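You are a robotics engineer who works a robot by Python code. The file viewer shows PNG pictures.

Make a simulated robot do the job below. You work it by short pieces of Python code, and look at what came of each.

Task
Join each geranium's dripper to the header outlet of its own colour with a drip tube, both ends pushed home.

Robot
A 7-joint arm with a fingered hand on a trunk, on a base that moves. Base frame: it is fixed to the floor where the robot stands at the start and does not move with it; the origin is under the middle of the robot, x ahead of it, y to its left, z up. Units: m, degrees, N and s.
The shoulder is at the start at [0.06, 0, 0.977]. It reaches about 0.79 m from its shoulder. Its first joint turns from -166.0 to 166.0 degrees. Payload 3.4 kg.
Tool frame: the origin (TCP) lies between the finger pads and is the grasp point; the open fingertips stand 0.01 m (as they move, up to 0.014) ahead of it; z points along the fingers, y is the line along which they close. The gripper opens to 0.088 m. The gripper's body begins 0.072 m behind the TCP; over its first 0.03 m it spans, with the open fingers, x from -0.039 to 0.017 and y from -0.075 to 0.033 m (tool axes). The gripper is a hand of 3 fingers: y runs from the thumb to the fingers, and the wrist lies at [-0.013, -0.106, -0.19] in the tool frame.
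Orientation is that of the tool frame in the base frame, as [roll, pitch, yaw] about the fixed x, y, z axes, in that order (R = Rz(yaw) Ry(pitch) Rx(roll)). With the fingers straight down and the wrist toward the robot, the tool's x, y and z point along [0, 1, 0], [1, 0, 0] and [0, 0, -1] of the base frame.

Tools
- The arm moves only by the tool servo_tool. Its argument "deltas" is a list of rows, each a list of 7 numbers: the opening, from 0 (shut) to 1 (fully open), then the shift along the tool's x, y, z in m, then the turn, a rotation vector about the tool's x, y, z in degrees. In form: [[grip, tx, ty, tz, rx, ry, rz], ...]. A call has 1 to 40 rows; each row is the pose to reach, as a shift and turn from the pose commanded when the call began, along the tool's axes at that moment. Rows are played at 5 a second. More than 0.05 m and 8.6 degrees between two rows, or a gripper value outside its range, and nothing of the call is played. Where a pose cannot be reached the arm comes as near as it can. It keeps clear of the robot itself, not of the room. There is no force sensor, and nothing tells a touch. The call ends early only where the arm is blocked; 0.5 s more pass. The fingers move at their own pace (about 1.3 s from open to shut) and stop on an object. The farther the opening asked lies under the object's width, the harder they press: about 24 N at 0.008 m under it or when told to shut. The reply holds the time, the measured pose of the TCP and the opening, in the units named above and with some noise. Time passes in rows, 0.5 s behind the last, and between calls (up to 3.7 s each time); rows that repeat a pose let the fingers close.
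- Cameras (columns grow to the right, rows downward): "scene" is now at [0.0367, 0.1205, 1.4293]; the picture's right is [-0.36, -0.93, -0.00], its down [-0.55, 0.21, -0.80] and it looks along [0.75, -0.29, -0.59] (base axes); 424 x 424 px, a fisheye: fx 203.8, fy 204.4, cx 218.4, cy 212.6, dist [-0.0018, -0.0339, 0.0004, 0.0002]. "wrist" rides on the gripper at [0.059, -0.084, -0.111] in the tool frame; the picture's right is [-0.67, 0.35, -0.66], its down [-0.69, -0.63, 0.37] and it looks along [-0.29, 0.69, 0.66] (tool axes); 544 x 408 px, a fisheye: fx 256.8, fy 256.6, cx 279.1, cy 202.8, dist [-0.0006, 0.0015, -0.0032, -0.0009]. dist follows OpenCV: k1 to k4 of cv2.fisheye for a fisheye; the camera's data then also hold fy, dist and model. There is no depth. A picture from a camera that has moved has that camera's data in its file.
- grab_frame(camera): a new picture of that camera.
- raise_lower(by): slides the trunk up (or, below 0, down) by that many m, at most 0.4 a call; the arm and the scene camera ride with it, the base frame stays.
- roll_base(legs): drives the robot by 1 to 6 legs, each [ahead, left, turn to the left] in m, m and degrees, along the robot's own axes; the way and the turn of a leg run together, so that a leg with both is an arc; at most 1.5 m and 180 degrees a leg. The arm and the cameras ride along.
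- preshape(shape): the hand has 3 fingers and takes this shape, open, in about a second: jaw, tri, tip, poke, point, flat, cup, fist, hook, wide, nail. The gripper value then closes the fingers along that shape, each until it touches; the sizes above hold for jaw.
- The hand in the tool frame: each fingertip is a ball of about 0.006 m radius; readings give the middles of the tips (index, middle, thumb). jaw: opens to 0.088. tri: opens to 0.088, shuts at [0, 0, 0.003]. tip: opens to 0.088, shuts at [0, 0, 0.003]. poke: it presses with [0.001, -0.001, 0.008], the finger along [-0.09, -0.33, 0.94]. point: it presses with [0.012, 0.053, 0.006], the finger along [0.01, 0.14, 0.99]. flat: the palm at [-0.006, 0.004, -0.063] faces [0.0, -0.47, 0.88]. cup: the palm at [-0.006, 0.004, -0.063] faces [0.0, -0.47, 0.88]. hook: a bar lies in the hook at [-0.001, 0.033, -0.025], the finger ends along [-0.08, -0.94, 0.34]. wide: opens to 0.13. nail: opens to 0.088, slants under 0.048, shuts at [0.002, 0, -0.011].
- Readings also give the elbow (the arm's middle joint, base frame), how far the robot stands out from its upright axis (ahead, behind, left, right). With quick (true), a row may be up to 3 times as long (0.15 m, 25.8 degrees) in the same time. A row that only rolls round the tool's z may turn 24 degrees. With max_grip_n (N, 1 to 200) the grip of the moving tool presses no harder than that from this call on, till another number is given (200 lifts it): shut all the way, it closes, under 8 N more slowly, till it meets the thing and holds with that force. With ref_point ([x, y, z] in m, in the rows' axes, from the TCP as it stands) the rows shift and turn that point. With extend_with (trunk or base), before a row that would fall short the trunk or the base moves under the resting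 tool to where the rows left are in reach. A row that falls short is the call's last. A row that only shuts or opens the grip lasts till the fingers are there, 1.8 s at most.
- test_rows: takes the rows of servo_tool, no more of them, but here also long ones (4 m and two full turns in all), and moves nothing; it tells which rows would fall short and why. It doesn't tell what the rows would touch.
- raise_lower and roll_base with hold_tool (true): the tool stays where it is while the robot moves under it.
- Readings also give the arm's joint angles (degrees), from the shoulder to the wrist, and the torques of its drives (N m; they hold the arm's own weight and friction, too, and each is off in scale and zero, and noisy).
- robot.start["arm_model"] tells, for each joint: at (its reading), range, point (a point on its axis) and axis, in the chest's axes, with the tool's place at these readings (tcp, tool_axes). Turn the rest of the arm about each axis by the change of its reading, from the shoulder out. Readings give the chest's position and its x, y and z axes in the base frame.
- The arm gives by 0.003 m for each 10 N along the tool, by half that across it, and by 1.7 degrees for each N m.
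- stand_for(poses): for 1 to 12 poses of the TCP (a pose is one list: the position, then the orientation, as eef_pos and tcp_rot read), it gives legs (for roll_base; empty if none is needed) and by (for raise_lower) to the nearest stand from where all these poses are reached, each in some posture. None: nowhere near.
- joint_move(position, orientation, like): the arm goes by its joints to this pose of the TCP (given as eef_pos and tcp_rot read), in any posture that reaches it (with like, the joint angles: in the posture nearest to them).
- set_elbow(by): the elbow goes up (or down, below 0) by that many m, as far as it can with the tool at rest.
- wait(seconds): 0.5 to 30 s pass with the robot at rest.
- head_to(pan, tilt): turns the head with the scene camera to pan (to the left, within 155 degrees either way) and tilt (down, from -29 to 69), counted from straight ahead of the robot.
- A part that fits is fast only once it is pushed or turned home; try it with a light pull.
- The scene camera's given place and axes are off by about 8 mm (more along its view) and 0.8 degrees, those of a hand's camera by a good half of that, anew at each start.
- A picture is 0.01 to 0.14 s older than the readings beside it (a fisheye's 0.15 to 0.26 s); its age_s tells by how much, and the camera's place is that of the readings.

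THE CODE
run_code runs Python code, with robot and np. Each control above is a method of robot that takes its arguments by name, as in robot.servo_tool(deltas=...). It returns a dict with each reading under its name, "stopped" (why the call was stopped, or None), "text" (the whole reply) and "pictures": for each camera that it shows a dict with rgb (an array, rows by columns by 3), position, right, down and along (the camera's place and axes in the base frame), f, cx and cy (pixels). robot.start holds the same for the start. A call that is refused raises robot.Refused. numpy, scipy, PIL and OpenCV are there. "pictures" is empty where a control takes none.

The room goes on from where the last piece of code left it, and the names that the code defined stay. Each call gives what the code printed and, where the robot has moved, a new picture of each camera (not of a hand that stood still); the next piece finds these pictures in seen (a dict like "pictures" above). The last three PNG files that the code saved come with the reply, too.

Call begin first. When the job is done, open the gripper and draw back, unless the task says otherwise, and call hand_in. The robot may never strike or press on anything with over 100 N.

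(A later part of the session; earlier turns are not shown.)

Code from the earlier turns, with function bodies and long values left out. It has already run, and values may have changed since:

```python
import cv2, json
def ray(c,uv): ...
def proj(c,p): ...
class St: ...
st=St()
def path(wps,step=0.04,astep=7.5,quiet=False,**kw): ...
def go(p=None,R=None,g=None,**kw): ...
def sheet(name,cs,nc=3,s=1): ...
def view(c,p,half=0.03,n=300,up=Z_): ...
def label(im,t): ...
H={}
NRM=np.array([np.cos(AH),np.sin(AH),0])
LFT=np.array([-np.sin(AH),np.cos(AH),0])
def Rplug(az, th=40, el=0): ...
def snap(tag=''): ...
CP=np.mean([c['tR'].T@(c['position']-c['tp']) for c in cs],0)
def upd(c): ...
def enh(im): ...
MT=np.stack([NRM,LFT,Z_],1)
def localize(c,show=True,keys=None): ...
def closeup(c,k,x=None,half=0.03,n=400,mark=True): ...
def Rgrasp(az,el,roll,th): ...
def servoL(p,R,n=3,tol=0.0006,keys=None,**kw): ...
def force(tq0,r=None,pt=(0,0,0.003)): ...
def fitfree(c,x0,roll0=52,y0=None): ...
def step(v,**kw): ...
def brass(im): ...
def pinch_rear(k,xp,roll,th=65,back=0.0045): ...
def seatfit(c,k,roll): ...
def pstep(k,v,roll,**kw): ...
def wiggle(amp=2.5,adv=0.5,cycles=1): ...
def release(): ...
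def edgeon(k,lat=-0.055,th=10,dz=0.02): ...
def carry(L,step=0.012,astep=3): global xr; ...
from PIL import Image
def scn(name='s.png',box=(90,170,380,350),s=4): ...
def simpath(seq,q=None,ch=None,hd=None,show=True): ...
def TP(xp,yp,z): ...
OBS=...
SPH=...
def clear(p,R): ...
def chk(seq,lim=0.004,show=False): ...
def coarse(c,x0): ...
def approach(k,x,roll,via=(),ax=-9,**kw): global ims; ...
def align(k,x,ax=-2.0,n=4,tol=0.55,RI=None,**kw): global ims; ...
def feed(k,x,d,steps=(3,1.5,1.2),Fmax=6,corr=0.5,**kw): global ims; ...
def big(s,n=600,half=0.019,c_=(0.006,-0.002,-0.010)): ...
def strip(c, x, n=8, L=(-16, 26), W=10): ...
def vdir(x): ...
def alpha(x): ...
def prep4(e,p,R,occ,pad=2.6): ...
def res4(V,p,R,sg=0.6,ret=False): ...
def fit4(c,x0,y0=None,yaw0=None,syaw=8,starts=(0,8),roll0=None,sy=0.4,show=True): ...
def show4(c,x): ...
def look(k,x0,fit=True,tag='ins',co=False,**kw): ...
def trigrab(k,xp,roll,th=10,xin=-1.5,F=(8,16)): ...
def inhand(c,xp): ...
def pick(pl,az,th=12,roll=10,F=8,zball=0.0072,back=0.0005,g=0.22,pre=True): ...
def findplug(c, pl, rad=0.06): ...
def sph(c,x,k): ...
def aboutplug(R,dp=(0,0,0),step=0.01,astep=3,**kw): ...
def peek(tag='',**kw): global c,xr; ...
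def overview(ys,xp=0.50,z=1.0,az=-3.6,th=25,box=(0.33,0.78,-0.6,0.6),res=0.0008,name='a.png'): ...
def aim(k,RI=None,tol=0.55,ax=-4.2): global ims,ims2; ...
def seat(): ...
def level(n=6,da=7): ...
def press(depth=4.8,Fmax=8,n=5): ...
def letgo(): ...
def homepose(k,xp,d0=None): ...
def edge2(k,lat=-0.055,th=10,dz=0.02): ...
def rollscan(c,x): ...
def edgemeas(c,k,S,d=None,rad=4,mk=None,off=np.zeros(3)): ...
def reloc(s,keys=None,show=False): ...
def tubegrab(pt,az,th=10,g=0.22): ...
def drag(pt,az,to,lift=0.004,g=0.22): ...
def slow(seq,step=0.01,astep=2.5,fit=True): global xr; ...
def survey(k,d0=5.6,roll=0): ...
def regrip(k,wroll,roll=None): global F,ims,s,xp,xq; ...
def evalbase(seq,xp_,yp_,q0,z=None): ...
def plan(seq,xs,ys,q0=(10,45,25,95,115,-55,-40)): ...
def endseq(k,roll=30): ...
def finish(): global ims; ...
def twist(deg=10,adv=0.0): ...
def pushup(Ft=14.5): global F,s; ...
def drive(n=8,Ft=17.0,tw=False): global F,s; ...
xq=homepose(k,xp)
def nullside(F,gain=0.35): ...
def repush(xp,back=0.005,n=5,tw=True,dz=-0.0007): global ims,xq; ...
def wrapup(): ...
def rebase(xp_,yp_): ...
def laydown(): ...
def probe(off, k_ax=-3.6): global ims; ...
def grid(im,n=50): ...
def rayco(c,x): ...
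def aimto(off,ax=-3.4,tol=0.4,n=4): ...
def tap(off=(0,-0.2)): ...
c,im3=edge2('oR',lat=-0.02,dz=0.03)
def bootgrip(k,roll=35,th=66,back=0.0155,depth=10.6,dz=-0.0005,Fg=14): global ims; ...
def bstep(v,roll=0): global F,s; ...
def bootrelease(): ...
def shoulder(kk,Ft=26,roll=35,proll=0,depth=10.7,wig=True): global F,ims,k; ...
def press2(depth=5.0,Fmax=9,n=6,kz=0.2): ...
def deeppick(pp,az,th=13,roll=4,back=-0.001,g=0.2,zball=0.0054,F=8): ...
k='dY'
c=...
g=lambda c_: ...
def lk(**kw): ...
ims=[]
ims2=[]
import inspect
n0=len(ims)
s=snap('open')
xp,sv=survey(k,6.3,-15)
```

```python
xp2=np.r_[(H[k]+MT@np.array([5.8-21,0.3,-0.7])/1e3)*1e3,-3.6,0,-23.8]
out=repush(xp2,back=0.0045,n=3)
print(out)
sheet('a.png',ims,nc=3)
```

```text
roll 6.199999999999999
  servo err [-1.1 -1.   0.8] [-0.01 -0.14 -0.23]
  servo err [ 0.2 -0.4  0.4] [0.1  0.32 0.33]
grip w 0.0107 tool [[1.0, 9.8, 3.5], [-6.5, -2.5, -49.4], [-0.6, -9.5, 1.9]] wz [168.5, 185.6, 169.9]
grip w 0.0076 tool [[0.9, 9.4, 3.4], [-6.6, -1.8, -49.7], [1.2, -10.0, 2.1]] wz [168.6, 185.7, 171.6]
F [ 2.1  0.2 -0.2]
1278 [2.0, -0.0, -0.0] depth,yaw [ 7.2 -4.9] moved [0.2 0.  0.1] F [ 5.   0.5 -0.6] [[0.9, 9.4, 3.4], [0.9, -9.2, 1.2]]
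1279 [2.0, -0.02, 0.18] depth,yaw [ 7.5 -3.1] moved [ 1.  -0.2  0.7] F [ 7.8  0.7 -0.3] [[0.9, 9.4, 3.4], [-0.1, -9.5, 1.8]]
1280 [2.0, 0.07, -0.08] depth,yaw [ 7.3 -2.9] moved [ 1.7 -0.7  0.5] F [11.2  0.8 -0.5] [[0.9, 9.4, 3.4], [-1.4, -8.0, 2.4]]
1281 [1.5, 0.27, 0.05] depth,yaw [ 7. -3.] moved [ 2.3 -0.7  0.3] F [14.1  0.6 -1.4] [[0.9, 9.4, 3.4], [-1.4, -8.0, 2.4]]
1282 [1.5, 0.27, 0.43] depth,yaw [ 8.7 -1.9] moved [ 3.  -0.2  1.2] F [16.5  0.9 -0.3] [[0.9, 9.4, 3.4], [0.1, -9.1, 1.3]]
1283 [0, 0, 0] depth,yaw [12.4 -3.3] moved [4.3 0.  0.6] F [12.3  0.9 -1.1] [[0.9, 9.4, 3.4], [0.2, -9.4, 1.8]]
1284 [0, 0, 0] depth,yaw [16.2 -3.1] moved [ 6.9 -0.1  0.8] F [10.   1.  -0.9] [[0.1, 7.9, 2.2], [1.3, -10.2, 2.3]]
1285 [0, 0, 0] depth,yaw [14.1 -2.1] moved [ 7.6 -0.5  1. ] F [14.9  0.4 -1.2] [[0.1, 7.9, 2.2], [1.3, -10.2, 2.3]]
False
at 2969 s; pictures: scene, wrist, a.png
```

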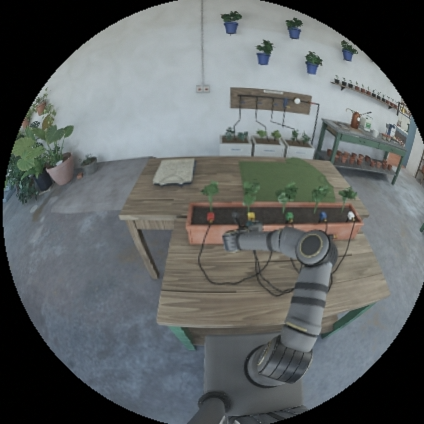

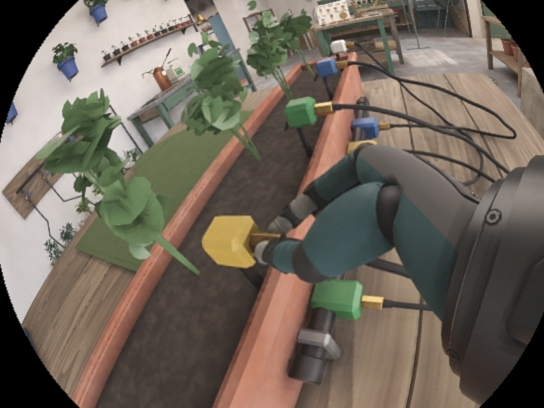

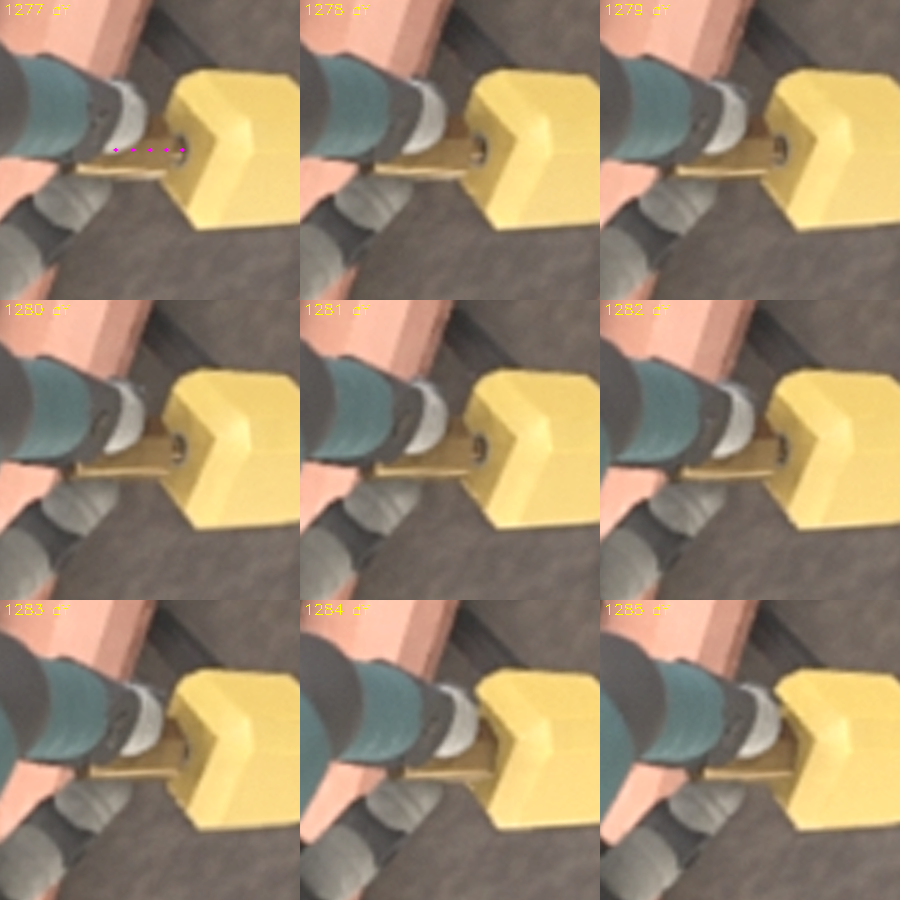

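```python
n0=len(ims)
twist(10,1.6); F,s=pstep(k,[0,0,0],xq[5])
wiggle(2,float(np.clip((18-F[0])*0.45,0,1.6))); F,s=pstep(k,[0,0,0],xq[5])
sheet('a.png',ims[n0-1:],nc=3)
```

```text
1286 [0, 0, 0] depth,yaw [13.9 -2.7] moved [ 9.  -0.4  1.4] F [14.4  2.  -1.8] [[0.7, 7.0, 1.8], [0.3, -10.2, 2.2]]
1287 [0, 0, 0] depth,yaw [15.5 -3.4] moved [ 9.2 -0.7  1.1] F [17.4  1.7 -1.8] [[0.7, 7.0, 1.8], [0.0, -11.2, 2.2]]
at 2976 s; pictures: scene, wrist, a.png
```

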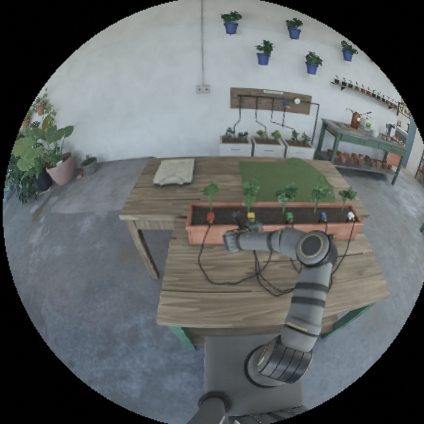

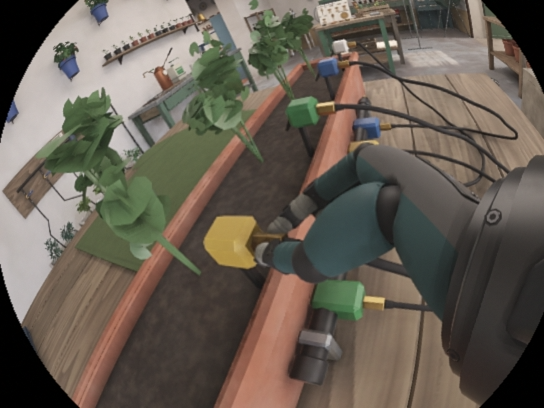

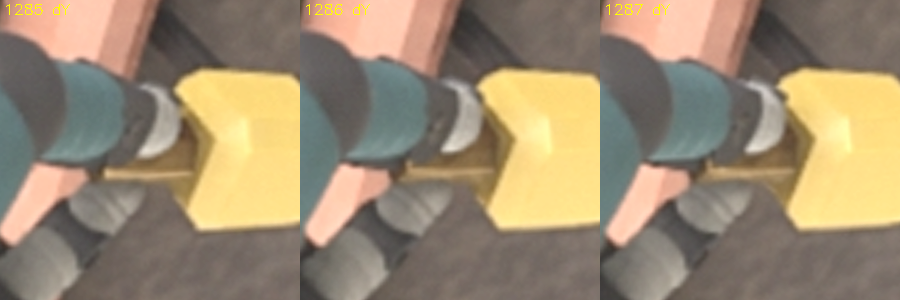

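```python
release()
go(H[k]-0.06*NRM+[0,0,0.05],Rgrasp(-3.6,0,0,30),quiet=True)
c,im=edge2(k,lat=-0.02,th=12,dz=0.025)
sheet('a.png',[im,im3],nc=2)
```

```text
cam ax mm 0.4 dist 0.159
at 2983 s; pictures: scene, wrist, a.png
```

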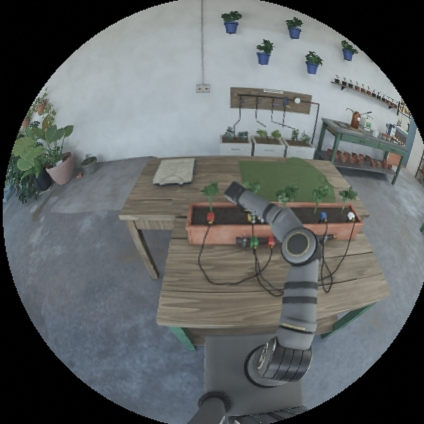

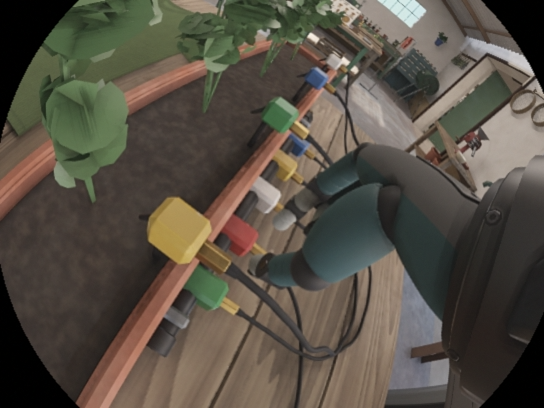

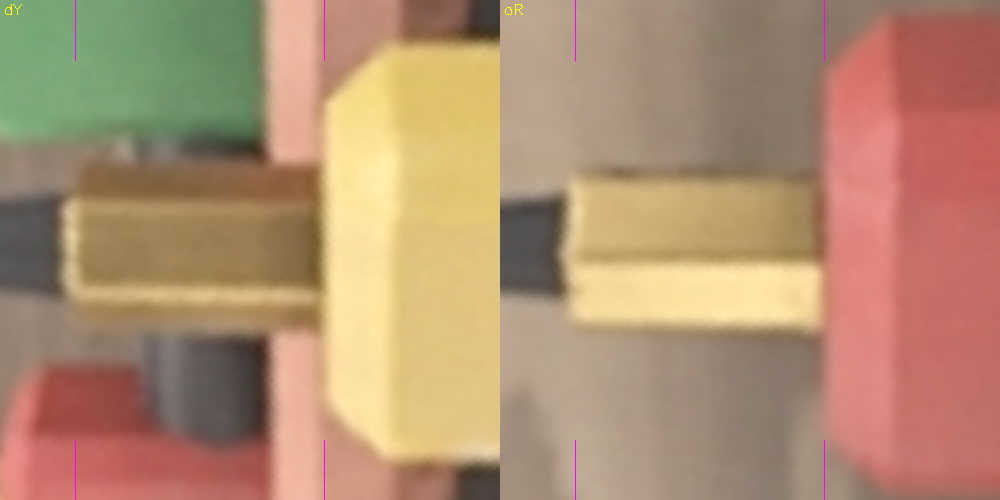

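```python
print(CP)
go(st.p+[0,0,0.05]-0.03*NRM,quiet=True)
print((st.p@MT).round(3))
```

```text
[ 0.0566 -0.0892 -0.1097]
[0.703 0.185 1.041]
at 2984 s; pictures: scene, wrist
```

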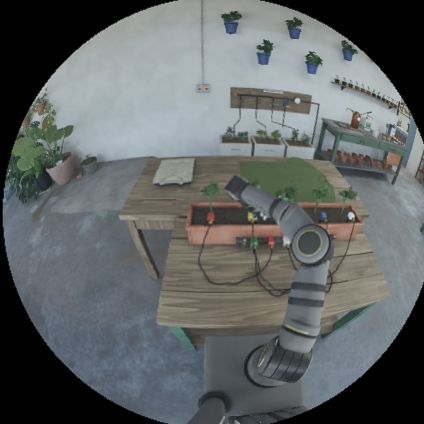

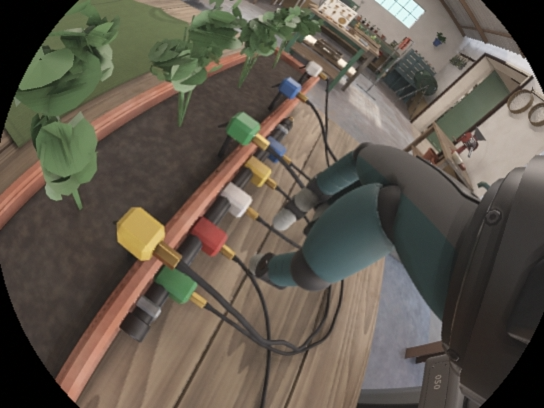

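```python
def recheck(k,lat=-0.02,th=12,z=1.0):
    R=Rplug(-3.6,th); p=H[k]+lat*LFT; p[2]=z; p=p-NRM*((p+R@CP-H[k])@NRM)
    a=st.p.copy(); a[2]=1.04; ax=(p@MT)[0]; a=a-NRM*max(0,(a@MT)[0]-0.69); b=p.copy(); b[2]=1.04; b=b-NRM*max(0,ax-0.69)
    seq=[(a,st.R),(b,R),(p,R)]; chk(seq,0.004); o=simpath(seq,show=False)
    assert min(x[0] for x in o)>3 and max(x[1] for x in o)<0.002,[(x[0],x[1]) for x in o]
    path([(q,Rq,st.g) for q,Rq in seq[:2]],quiet=True)
    return edgeon(k,lat,th,z-H[k][2])
RC={}
for kk in ['dR','oG','oR','oW','dG']:
    try:
        RC[kk]=recheck(kk)
    except AssertionError as e: print(kk,'skip',e)
sheet('a.png',[v[1] for v in RC.values()]+[im],nc=3,s=0.8)
```

```text
dR skip [(np.float64(20.67408409039551), np.float64(3.4725935537604207e-06)), (np.float64(7.6705290088893605), np.float64(5.548670177978254e-05)), (np.float64(3.9474197865013103), np.float64(0.00806817964572276))]
cam ax mm 1.4 dist 0.276
cam ax mm -2.0 dist 0.277
cam ax mm -0.6 dist 0.278
cam ax mm 0.4 dist 0.166
at 2995 s; pictures: scene, wrist, a.png
```

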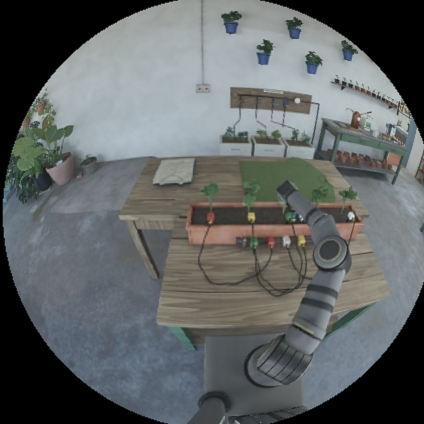

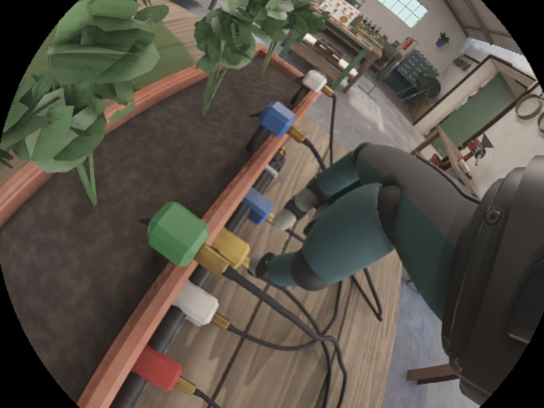

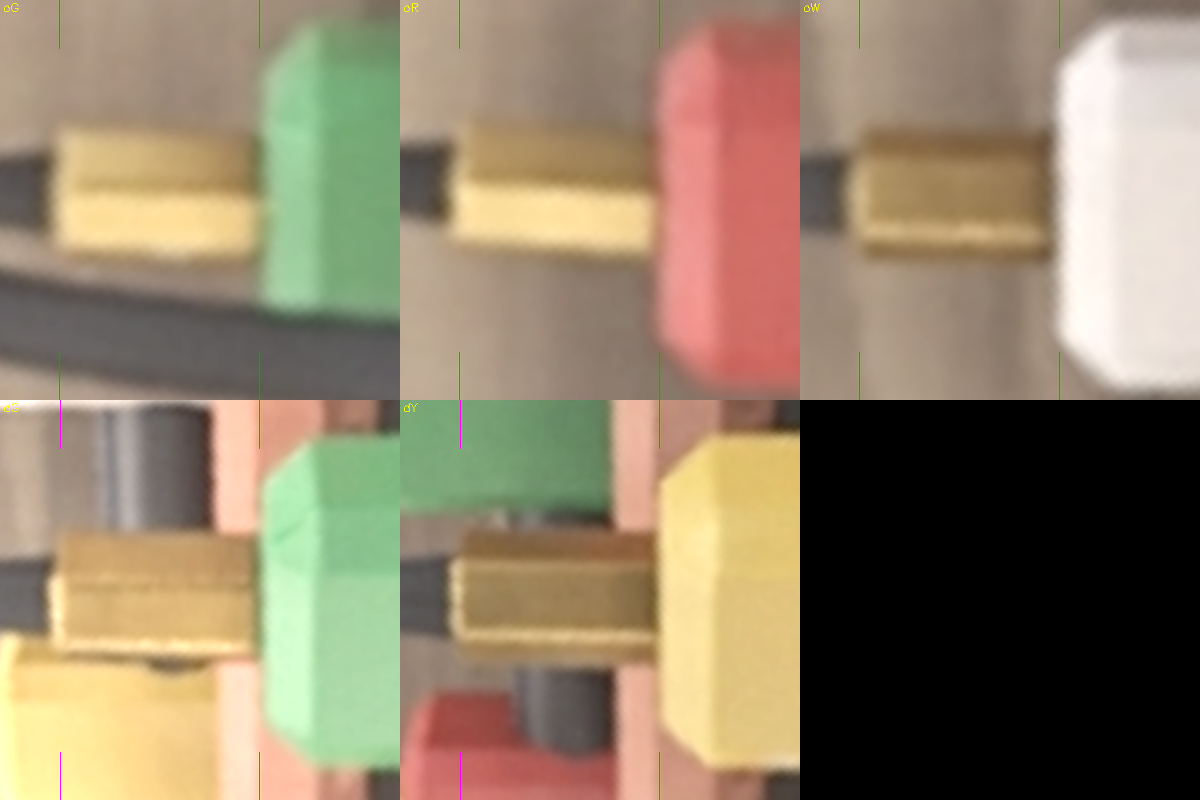

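```python
R2={}
for kk,opts in [('dR',[(-0.055,15),(-0.07,20),(-0.09,25)]),('oY',[(-0.02,12),(-0.02,20)]),('oB',[(-0.02,12),(0.0,15),(0.02,20)]),('dB',[(-0.02,12),(0.0,15),(0.02,20)])]:
    for lat,th in opts:
        try:
            R2[kk]=recheck(kk,lat,th); break
        except AssertionError as e: print(kk,lat,th,'skip',str(e)[:200])
RC.update(R2)
sheet('a.png',[v[1] for v in R2.values()],nc=2,s=0.9)
```

```text
cam ax mm 2.9 dist 0.153
cam ax mm -3.1 dist 0.279
cam ax mm 0.9 dist 0.277
dB -0.02 12 skip [(np.float64(42.62264418036878), np.float64(1.2222244499024858e-05)), (np.float64(43.02165570964365), np.float64(3.651478136809906e-06)), (np.float64(18.171981248810447), np.float64(0.0143132865154005
cam ax mm 0.8 dist 0.174
at 3009 s; pictures: scene, wrist, a.png
```

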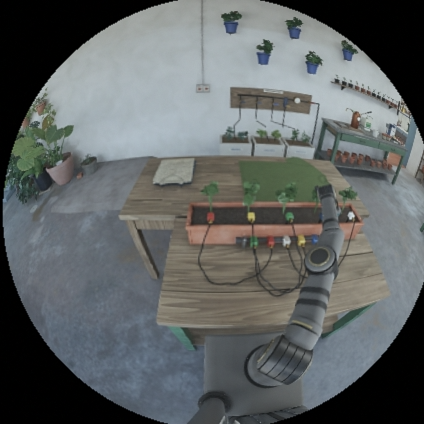

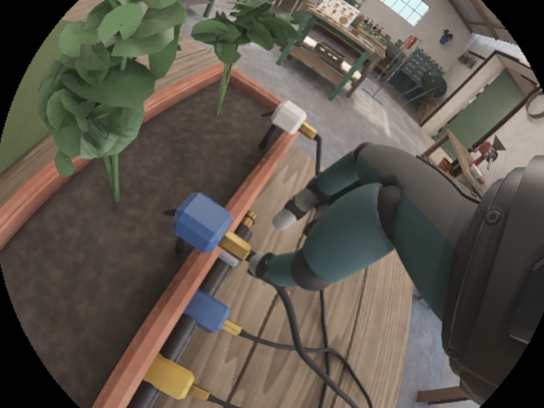

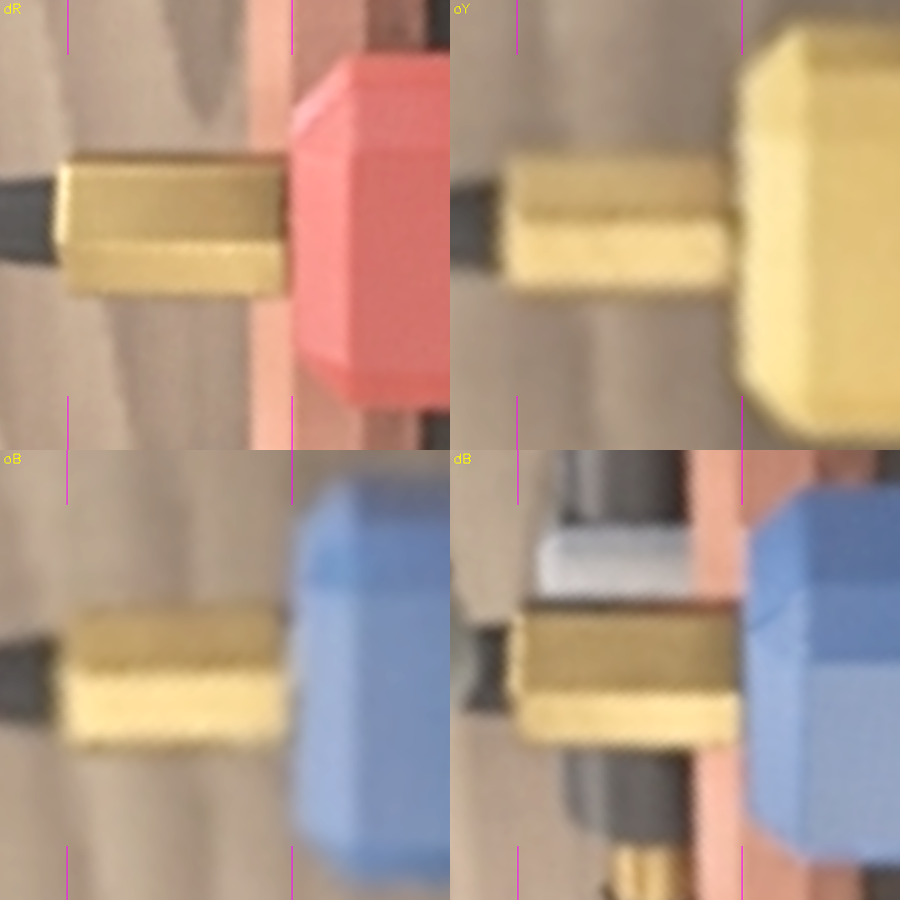

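```python
def avgview(kk,c,n=8,half=0.02,N=500):
    fr=[robot.grab_frame(camera='wrist')['pictures']['wrist']['rgb'].astype(float) for i in range(n)]
    e=dict(c); e['rgb']=np.mean(fr,0).round().astype(np.uint8)
    im,topx,_=view(e,H[kk]-0.006*NRM,half,N,up=np.cross(NRM,H[kk]-c['position']))
    im=np.ascontiguousarray(im)
    for s_ in (0,-0.020):
        a=topx(H[kk]+s_*NRM); cv2.line(im,(int(a[0]),0),(int(a[0]),60),(255,0,255),1); cv2.line(im,(int(a[0]),N-60),(int(a[0]),N),(255,0,255),1)
    return label(enh(im),kk)
c,im=recheck('oY',-0.025,12,z=0.97)
sheet('b.png',[c['rgb']],nc=1,s=2)
scn('s.png',box=(230,170,400,320),s=6)
```

```text
cam ax mm -1.3 dist 0.248
at 3012 s; pictures: scene, wrist, b.png, s.png
```

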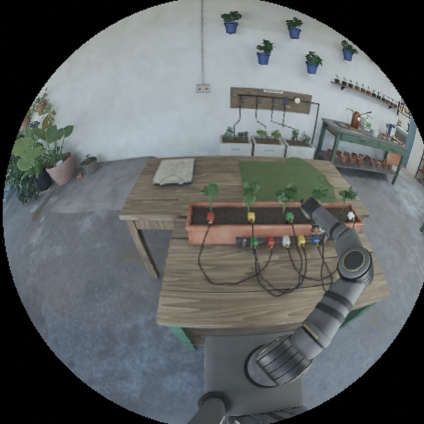

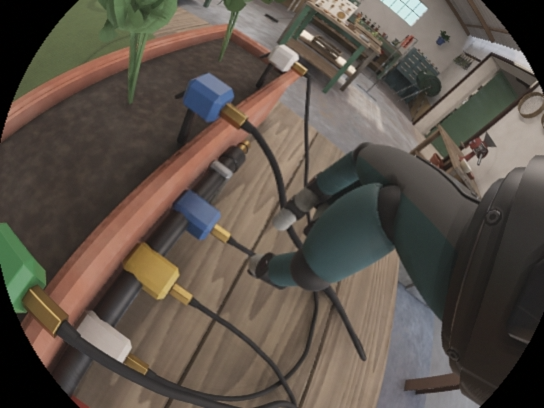

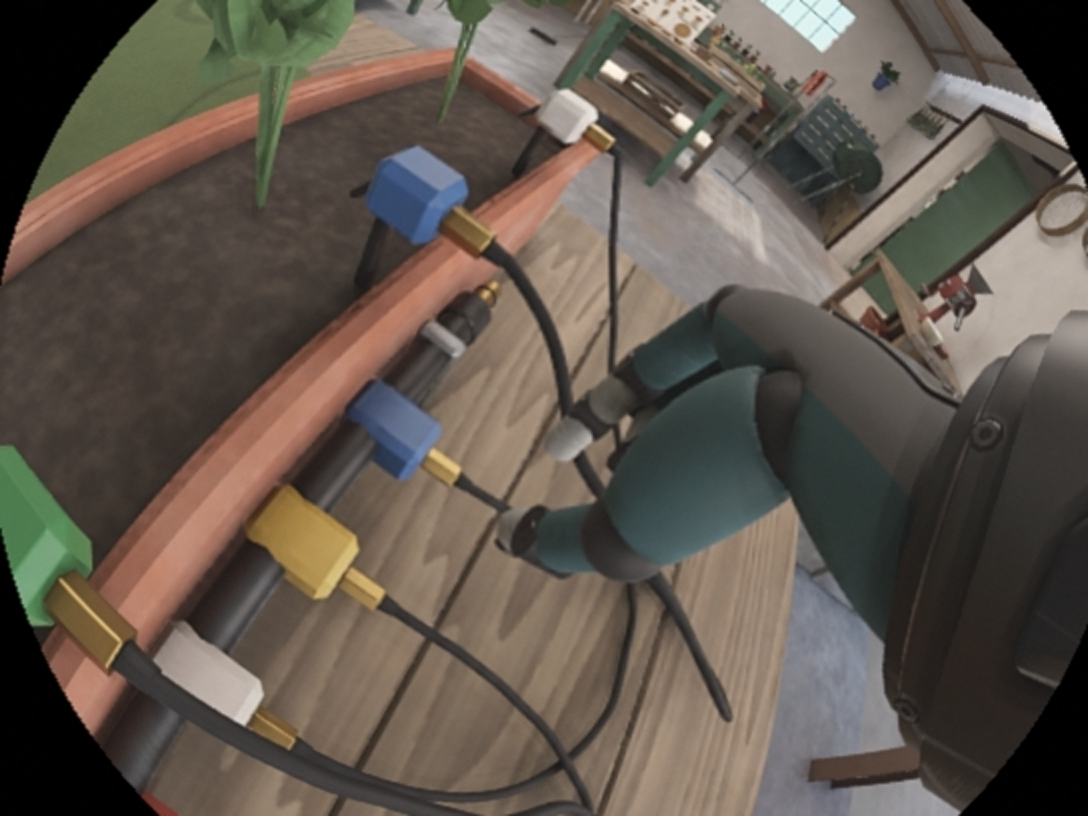

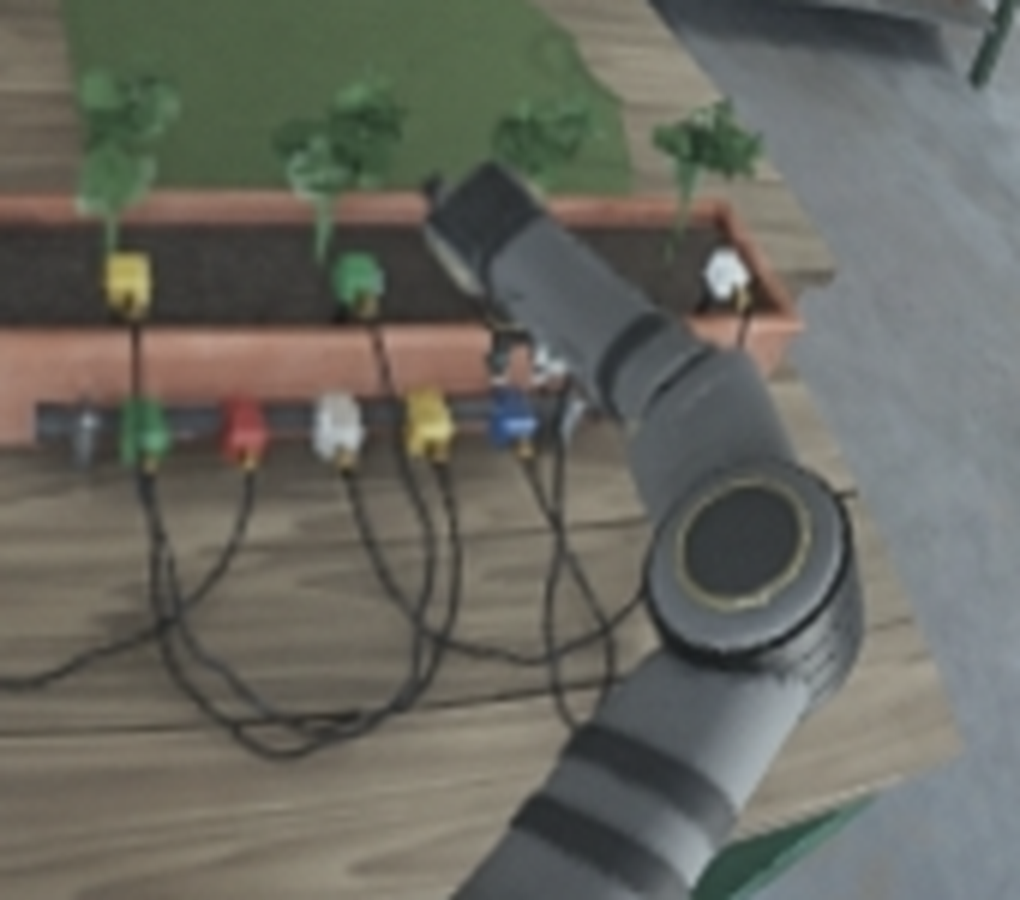

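```python
chk([(st.p+[0,0,-0.045]+0.003*LFT,st.R)],0.004,show=True)
c,im=edgeon('oY',-0.022,12,0.075)
a=avgview('oY',c); b=avgview('oB',c); w_=avgview('oW',c)
sheet('a.png',[a,b,w_,im3],nc=2)
```

```text
clearance 56.9 cam/dG
cam ax mm -0.1 dist 0.207
at 3013 s; pictures: scene, wrist, a.png
```

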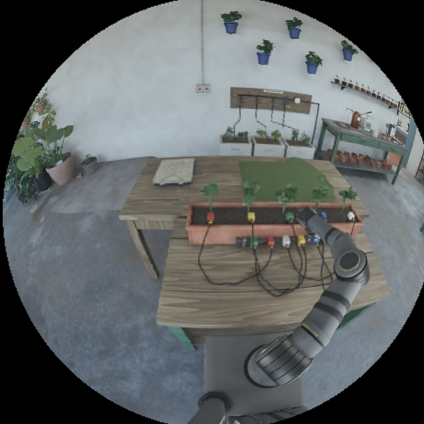

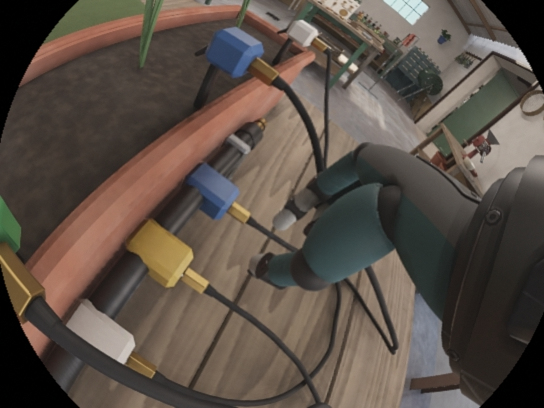

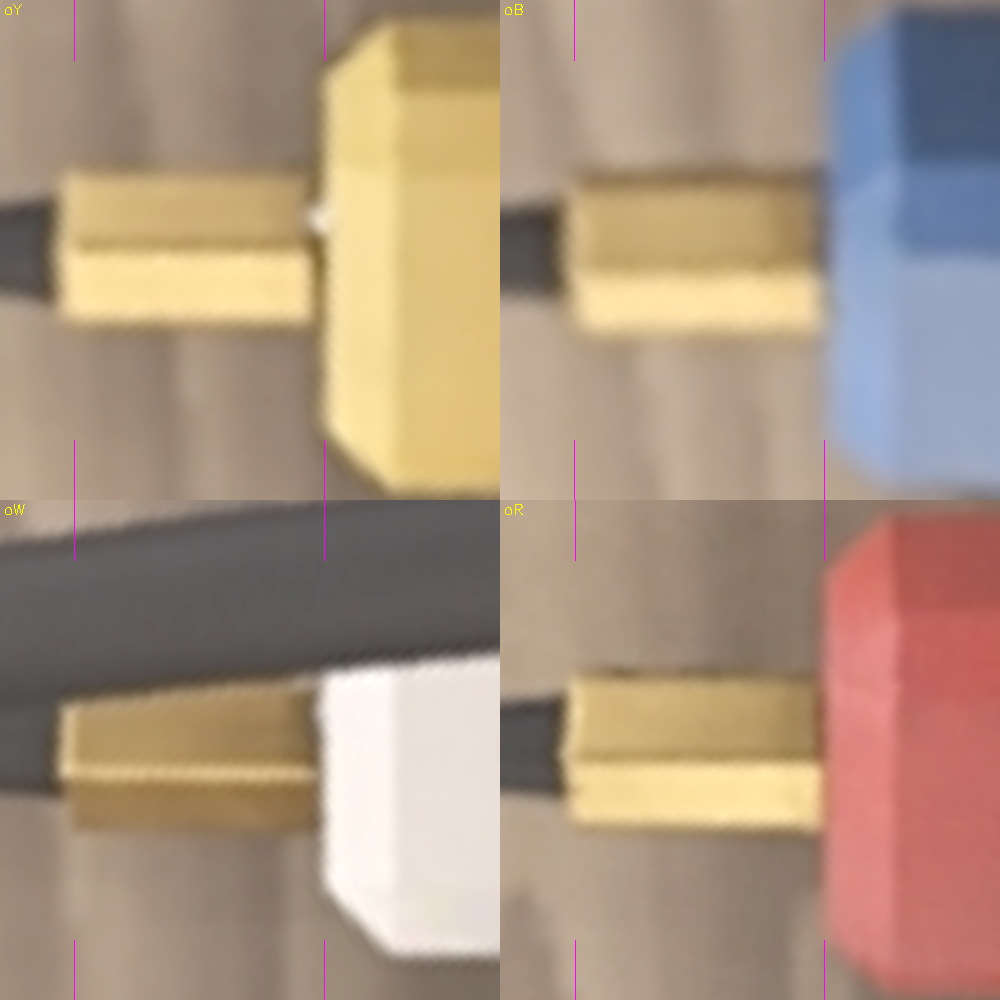

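```python
cY=c
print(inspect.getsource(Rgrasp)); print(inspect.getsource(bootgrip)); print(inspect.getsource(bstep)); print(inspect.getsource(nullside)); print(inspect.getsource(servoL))
print(SPH); print(OBS)
print((Rgrasp(-3.6,0,30,0)[:,2]@MT).round(2))
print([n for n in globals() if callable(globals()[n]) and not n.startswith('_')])
go(st.p+[0,0,0.06],quiet=True)
go(st.p+[0,0,0.03]-0.07*NRM,Rplug(-3.6,15),quiet=True); c2=snap('tubes'); localize(c2,False); upd(c2)
go(st.p+0.08*LFT-0.02*NRM,quiet=True); c3=snap('tubes'); localize(c3,False); upd(c3)
sheet('a.png',[c2],nc=1,s=2); sheet('b.png',[c3],nc=1,s=2)
```

```text
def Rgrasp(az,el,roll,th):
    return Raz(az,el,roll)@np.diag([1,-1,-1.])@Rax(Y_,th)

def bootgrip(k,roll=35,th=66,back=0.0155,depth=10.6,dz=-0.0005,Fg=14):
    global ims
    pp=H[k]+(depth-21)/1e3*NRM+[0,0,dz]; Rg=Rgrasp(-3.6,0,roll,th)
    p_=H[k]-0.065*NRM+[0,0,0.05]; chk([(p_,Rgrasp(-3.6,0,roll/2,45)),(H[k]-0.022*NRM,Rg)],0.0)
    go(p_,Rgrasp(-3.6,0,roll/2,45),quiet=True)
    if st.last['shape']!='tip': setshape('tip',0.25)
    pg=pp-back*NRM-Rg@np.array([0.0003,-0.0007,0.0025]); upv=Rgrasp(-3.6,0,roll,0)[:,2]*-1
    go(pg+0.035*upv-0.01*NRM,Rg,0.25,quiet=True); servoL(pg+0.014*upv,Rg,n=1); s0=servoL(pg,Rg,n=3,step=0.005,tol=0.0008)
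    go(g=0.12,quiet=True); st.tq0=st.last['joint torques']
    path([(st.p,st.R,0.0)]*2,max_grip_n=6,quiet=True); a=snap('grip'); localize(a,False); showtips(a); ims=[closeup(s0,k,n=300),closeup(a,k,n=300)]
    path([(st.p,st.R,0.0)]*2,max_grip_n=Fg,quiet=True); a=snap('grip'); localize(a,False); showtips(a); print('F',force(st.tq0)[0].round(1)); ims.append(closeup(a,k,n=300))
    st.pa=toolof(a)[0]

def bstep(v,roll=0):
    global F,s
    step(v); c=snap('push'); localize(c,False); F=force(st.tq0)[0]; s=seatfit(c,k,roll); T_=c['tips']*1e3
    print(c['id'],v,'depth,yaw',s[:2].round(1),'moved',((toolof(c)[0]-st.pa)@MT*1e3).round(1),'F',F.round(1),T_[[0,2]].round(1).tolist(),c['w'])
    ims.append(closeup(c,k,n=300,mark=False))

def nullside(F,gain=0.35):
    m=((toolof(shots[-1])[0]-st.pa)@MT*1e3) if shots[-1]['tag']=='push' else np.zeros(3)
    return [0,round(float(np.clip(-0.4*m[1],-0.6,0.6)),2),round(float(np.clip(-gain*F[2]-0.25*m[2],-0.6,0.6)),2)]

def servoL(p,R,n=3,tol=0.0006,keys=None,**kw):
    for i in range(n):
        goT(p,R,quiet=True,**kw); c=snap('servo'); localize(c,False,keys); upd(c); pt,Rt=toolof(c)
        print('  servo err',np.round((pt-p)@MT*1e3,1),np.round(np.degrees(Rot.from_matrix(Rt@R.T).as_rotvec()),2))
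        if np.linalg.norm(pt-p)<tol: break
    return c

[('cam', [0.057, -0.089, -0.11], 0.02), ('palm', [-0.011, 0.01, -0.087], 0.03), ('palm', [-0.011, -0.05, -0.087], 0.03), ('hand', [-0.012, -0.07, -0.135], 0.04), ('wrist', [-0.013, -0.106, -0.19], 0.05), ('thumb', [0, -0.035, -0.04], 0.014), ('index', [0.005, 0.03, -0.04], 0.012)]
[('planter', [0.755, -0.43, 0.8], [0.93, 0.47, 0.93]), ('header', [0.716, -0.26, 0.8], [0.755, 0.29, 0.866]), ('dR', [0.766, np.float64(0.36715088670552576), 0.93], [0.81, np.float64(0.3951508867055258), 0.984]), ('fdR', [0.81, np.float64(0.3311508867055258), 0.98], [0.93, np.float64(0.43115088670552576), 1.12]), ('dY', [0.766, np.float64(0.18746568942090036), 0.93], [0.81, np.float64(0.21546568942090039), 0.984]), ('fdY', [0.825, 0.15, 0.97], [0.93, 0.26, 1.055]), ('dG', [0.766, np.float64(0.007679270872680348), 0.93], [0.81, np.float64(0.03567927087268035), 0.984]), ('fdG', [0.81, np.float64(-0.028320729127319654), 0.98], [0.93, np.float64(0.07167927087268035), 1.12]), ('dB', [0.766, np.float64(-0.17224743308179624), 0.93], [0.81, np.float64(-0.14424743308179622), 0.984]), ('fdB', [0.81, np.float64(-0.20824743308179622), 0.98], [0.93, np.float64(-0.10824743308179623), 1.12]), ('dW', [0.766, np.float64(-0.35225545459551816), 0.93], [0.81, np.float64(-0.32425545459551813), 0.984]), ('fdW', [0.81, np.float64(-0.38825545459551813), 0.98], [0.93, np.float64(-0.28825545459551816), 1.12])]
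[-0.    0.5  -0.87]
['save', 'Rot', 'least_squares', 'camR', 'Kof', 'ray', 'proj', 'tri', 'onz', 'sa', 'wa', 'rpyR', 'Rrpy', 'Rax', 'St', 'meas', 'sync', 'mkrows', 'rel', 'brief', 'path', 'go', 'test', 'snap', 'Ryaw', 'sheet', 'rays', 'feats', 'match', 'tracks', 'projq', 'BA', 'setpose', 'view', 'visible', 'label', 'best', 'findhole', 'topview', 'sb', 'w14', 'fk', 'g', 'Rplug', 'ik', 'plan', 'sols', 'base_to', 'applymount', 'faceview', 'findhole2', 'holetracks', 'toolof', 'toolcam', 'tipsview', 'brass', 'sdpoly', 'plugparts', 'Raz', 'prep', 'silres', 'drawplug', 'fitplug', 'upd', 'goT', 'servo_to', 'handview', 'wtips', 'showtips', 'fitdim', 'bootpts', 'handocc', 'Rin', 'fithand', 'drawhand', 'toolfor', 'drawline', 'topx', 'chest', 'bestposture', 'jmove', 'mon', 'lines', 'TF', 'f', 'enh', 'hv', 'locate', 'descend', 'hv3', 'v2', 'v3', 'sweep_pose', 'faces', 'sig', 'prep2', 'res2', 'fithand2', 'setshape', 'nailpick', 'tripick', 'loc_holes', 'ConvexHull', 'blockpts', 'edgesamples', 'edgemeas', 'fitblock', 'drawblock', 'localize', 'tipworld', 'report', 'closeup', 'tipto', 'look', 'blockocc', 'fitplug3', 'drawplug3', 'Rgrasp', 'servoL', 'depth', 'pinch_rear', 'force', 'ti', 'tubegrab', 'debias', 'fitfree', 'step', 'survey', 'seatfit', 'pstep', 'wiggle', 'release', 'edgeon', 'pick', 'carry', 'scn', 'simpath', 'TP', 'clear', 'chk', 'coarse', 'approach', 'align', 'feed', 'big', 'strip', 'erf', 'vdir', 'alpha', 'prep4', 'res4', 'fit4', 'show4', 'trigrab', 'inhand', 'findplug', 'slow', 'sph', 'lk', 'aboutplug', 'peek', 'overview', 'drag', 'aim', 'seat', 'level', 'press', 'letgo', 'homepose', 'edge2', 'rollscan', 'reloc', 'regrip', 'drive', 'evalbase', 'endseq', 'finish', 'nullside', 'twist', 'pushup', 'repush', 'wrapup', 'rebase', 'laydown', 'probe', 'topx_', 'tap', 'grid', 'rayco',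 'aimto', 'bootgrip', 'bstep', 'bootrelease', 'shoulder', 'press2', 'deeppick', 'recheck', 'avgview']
at 3017 s; pictures: scene, wrist, a.png, b.png
```

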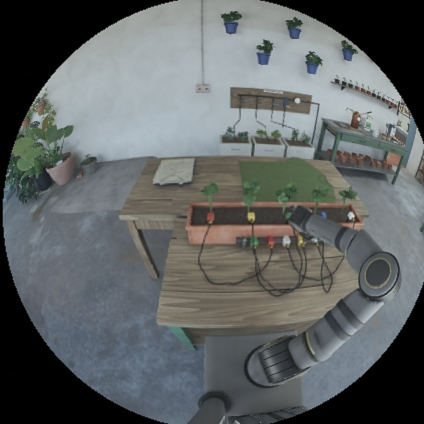

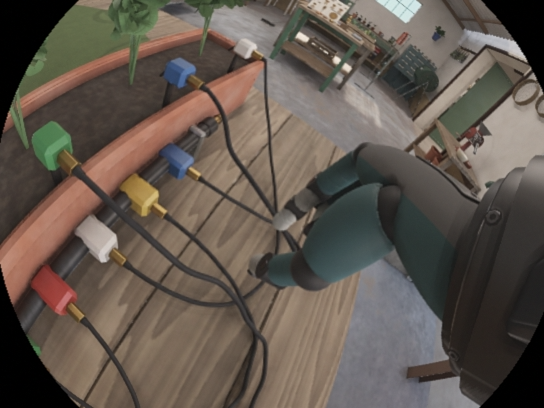

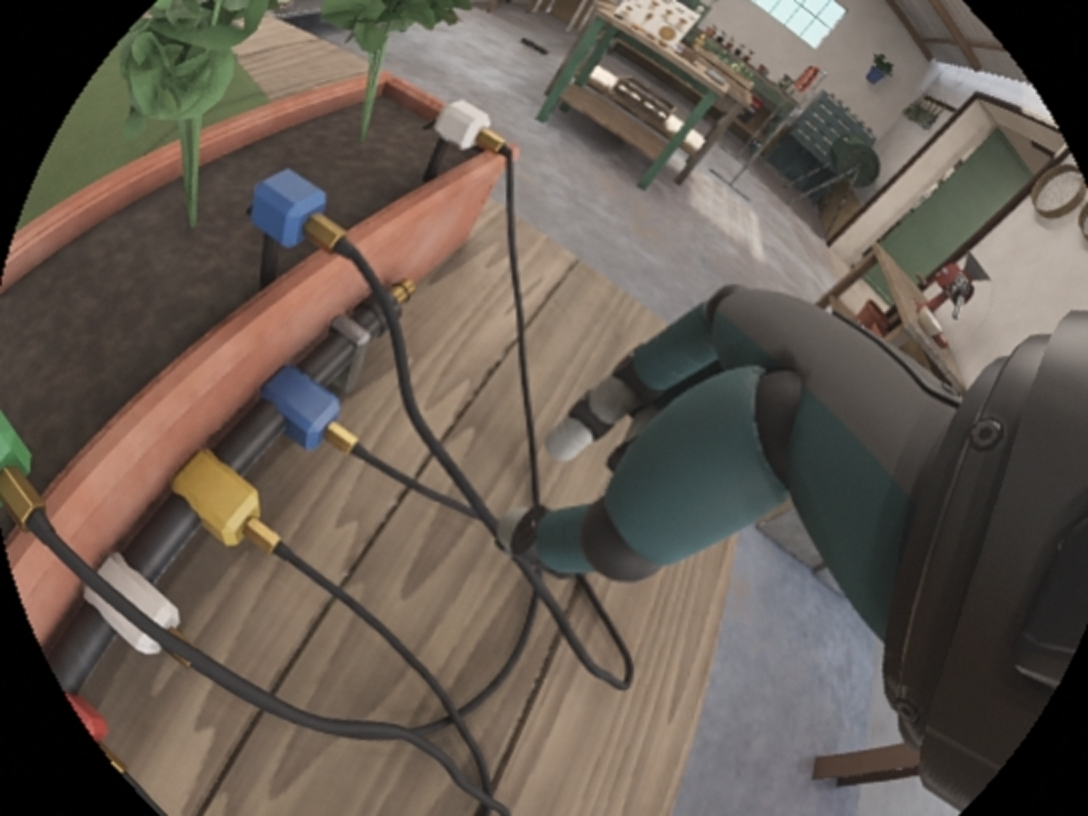

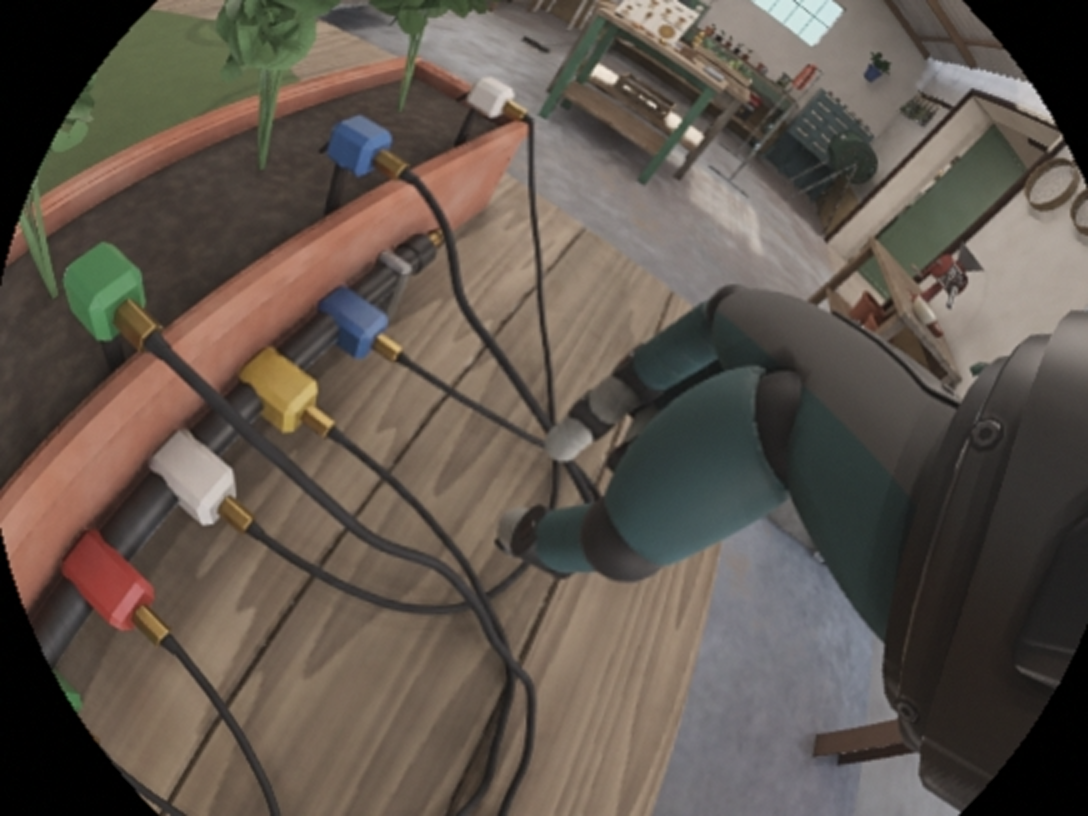

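```python
def dens(P,n=200):
    P=np.array(P,float)/2-0.25; t=np.r_[0,np.cumsum(np.linalg.norm(np.diff(P,axis=0),axis=1))]; u=np.linspace(0,t[-1],n)
    return np.c_[np.interp(u,t,P[:,0]),np.interp(u,t,P[:,1])]
def tube3(ca,Pa,cb,Pb,zr=(0.80,0.985)):
    B=dens(Pb,400); out=[]
    for uv in dens(Pa,22):
        dv=np.array(ray(ca,*uv)).ravel()[-3:]; ts=np.linspace(0.08,0.5,420); W=ca['position']+ts[:,None]*dv/np.linalg.norm(dv); W=W[(W[:,2]>zr[0])&(W[:,2]<zr[1])]
        D=np.linalg.norm(proj(cb,W)[:,None]-B[None],axis=2).min(1); i=D.argmin()
        if D[i]<1.5: out.append(W[i]@MT)
    return np.array(out)
try:
    TG=tube3(c3,[(152,340),(200,388),(250,435),(300,477),(350,523),(390,548),(430,562),(465,588),(495,635),(525,680)],c2,[(35,520),(80,567),(130,612),(190,655),(260,700),(320,724),(380,732),(420,740),(455,770),(480,795),(505,812)])
    TB=tube3(c3,[(405,173),(432,200),(450,240),(460,295),(490,343),(525,395),(548,425),(590,490)],c2,[(340,243),(372,280),(395,325),(408,395),(430,440),(470,495),(500,535),(540,585),(580,650),(620,685)])
    print(TG.round(3)); print(TB.round(3))
except Exception as e: print('err',e)
```

```text
err ray() takes 2 positional arguments but 3 were given
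at 3017 s; pictures: none, as the robot has not moved
```

```python
def tube3(ca,Pa,cb,Pb,zr=(0.80,0.985)):
    B=dens(Pb,400); out=[]
    for uv in dens(Pa,22):
        dv=ray(ca,uv); ts=np.linspace(0.08,0.5,420); W=ca['position']+ts[:,None]*dv; W=W[(W[:,2]>zr[0])&(W[:,2]<zr[1])]
        D=np.linalg.norm(proj(cb,W)[:,None]-B[None],axis=2).min(1); i=D.argmin()
        if D[i]<1.5: out.append(W[i]@MT)
    return np.array(out)
TG=tube3(c3,[(152,340),(200,388),(250,435),(300,477),(350,523),(390,548),(430,562),(465,588),(495,635),(525,680)],c2,[(35,520),(80,567),(130,612),(190,655),(260,700),(320,724),(380,732),(420,740),(455,770),(480,795),(505,812)])
TB=tube3(c3,[(405,173),(432,200),(450,240),(460,295),(490,343),(525,395),(548,425),(590,490)],c2,[(340,243),(372,280),(395,325),(408,395),(430,440),(470,495),(500,535),(540,585),(580,650),(620,685)])
print(TG.round(3)); print(TB.round(3))
SP2=SPH+[('thumb2',[0,-0.04,-0.06],0.018),('thumb3',[0,-0.025,-0.018],0.009),('idx2',[0.002,0.035,-0.06],0.016),('idx3',[0.003,0.022,-0.015],0.008),('hand2',[-0.012,-0.03,-0.125],0.04),('fore',[-0.013,-0.14,-0.26],0.05)]
def tclear(p,R):
    o=[]
    for T in (TG,TB):
        b=min((np.linalg.norm(T-(p+R@np.array(c_))@MT,axis=1).min()-r_-0.002,n_) for n_,c_,r_ in SP2); o.append((round(b[0]*1e3),b[1]))
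    return o
for th in (30,45,55,65):
    for roll in (0,15,30,41,55):
        R=Rgrasp(-3.6,0,roll,th); p=H['oY']-0.0155*NRM-R@np.array([0.0003,-0.0007,0.0025]); cl=clear(p,R)
        print(th,roll,tclear(p,R),round(cl[0]*1e3),cl[1])
```

```text
[[ 0.746  0.022  0.969]
 [ 0.735  0.021  0.967]
 [ 0.725  0.021  0.965]
 [ 0.716  0.02   0.961]
 [ 0.706  0.019  0.959]
 [ 0.697  0.019  0.956]
 [ 0.689  0.017  0.952]
 [ 0.679  0.017  0.95 ]
 [ 0.67   0.016  0.947]
 [ 0.661  0.015  0.942]
 [ 0.652  0.015  0.938]
 [ 0.643  0.013  0.929]
 [ 0.633  0.011  0.926]
 [ 0.623  0.007  0.918]
 [ 0.612  0.002  0.913]
 [ 0.601 -0.002  0.907]
 [ 0.587 -0.007  0.893]
 [ 0.574 -0.005  0.887]
 [ 0.561 -0.003  0.876]
 [ 0.547  0.001  0.868]
 [ 0.532  0.005  0.86 ]
 [ 0.513  0.007  0.842]]
[[ 0.745 -0.159  0.97 ]
 [ 0.733 -0.156  0.969]
 [ 0.721 -0.153  0.968]
 [ 0.712 -0.151  0.963]
 [ 0.704 -0.151  0.956]
 [ 0.694 -0.144  0.954]
 [ 0.685 -0.137  0.95 ]
 [ 0.678 -0.132  0.945]
 [ 0.67  -0.13   0.938]
 [ 0.66  -0.122  0.94 ]
 [ 0.65  -0.117  0.939]
 [ 0.641 -0.116  0.935]
 [ 0.632 -0.115  0.931]
 [ 0.623 -0.112  0.929]
 [ 0.613 -0.11   0.927]
 [ 0.604 -0.107  0.924]
 [ 0.595 -0.104  0.923]
 [ 0.585 -0.102  0.921]
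 [ 0.575 -0.1    0.916]
 [ 0.566 -0.096  0.916]
 [ 0.557 -0.091  0.916]
 [ 0.549 -0.084  0.918]]
30 0 [(-9, 'palm'), (17, 'palm')] 28 index/header
30 15 [(10, 'palm'), (2, 'palm')] 23 index/header
30 30 [(33, 'palm'), (-4, 'hand2')] 20 index/header
30 41 [(49, 'palm'), (-22, 'hand2')] 20 index/header
30 55 [(67, 'palm'), (-28, 'hand2')] 20 index/header
45 0 [(-11, 'palm'), (17, 'palm')] 33 index/header
45 15 [(1, 'palm'), (8, 'palm')] 30 index/header
45 30 [(18, 'palm'), (-8, 'hand2')] 30 index/header
45 41 [(31, 'palm'), (-24, 'hand2')] 30 index/header
45 55 [(48, 'palm'), (-38, 'hand2')] 30 index/header
55 0 [(-16, 'hand'), (21, 'palm')] 37 thumb/header
55 15 [(-8, 'hand'), (13, 'hand2')] 35 index/header
55 30 [(8, 'palm'), (-5, 'hand2')] 35 index/header
55 41 [(20, 'palm'), (-17, 'hand2')] 35 index/header
55 55 [(34, 'palm'), (-28, 'hand2')] 35 index/header
65 0 [(-23, 'hand'), (26, 'hand2')] 40 thumb/header
65 15 [(-16, 'hand'), (14, 'hand2')] 39 index/header
65 30 [(-3, 'hand'), (3, 'hand2')] 39 index/header
65 41 [(8, 'palm'), (-5, 'hand2')] 39 index/header
65 55 [(21, 'palm'), (-13, 'hand2')] 39 index/header
at 3017 s; pictures: none, as the robot has not moved
```

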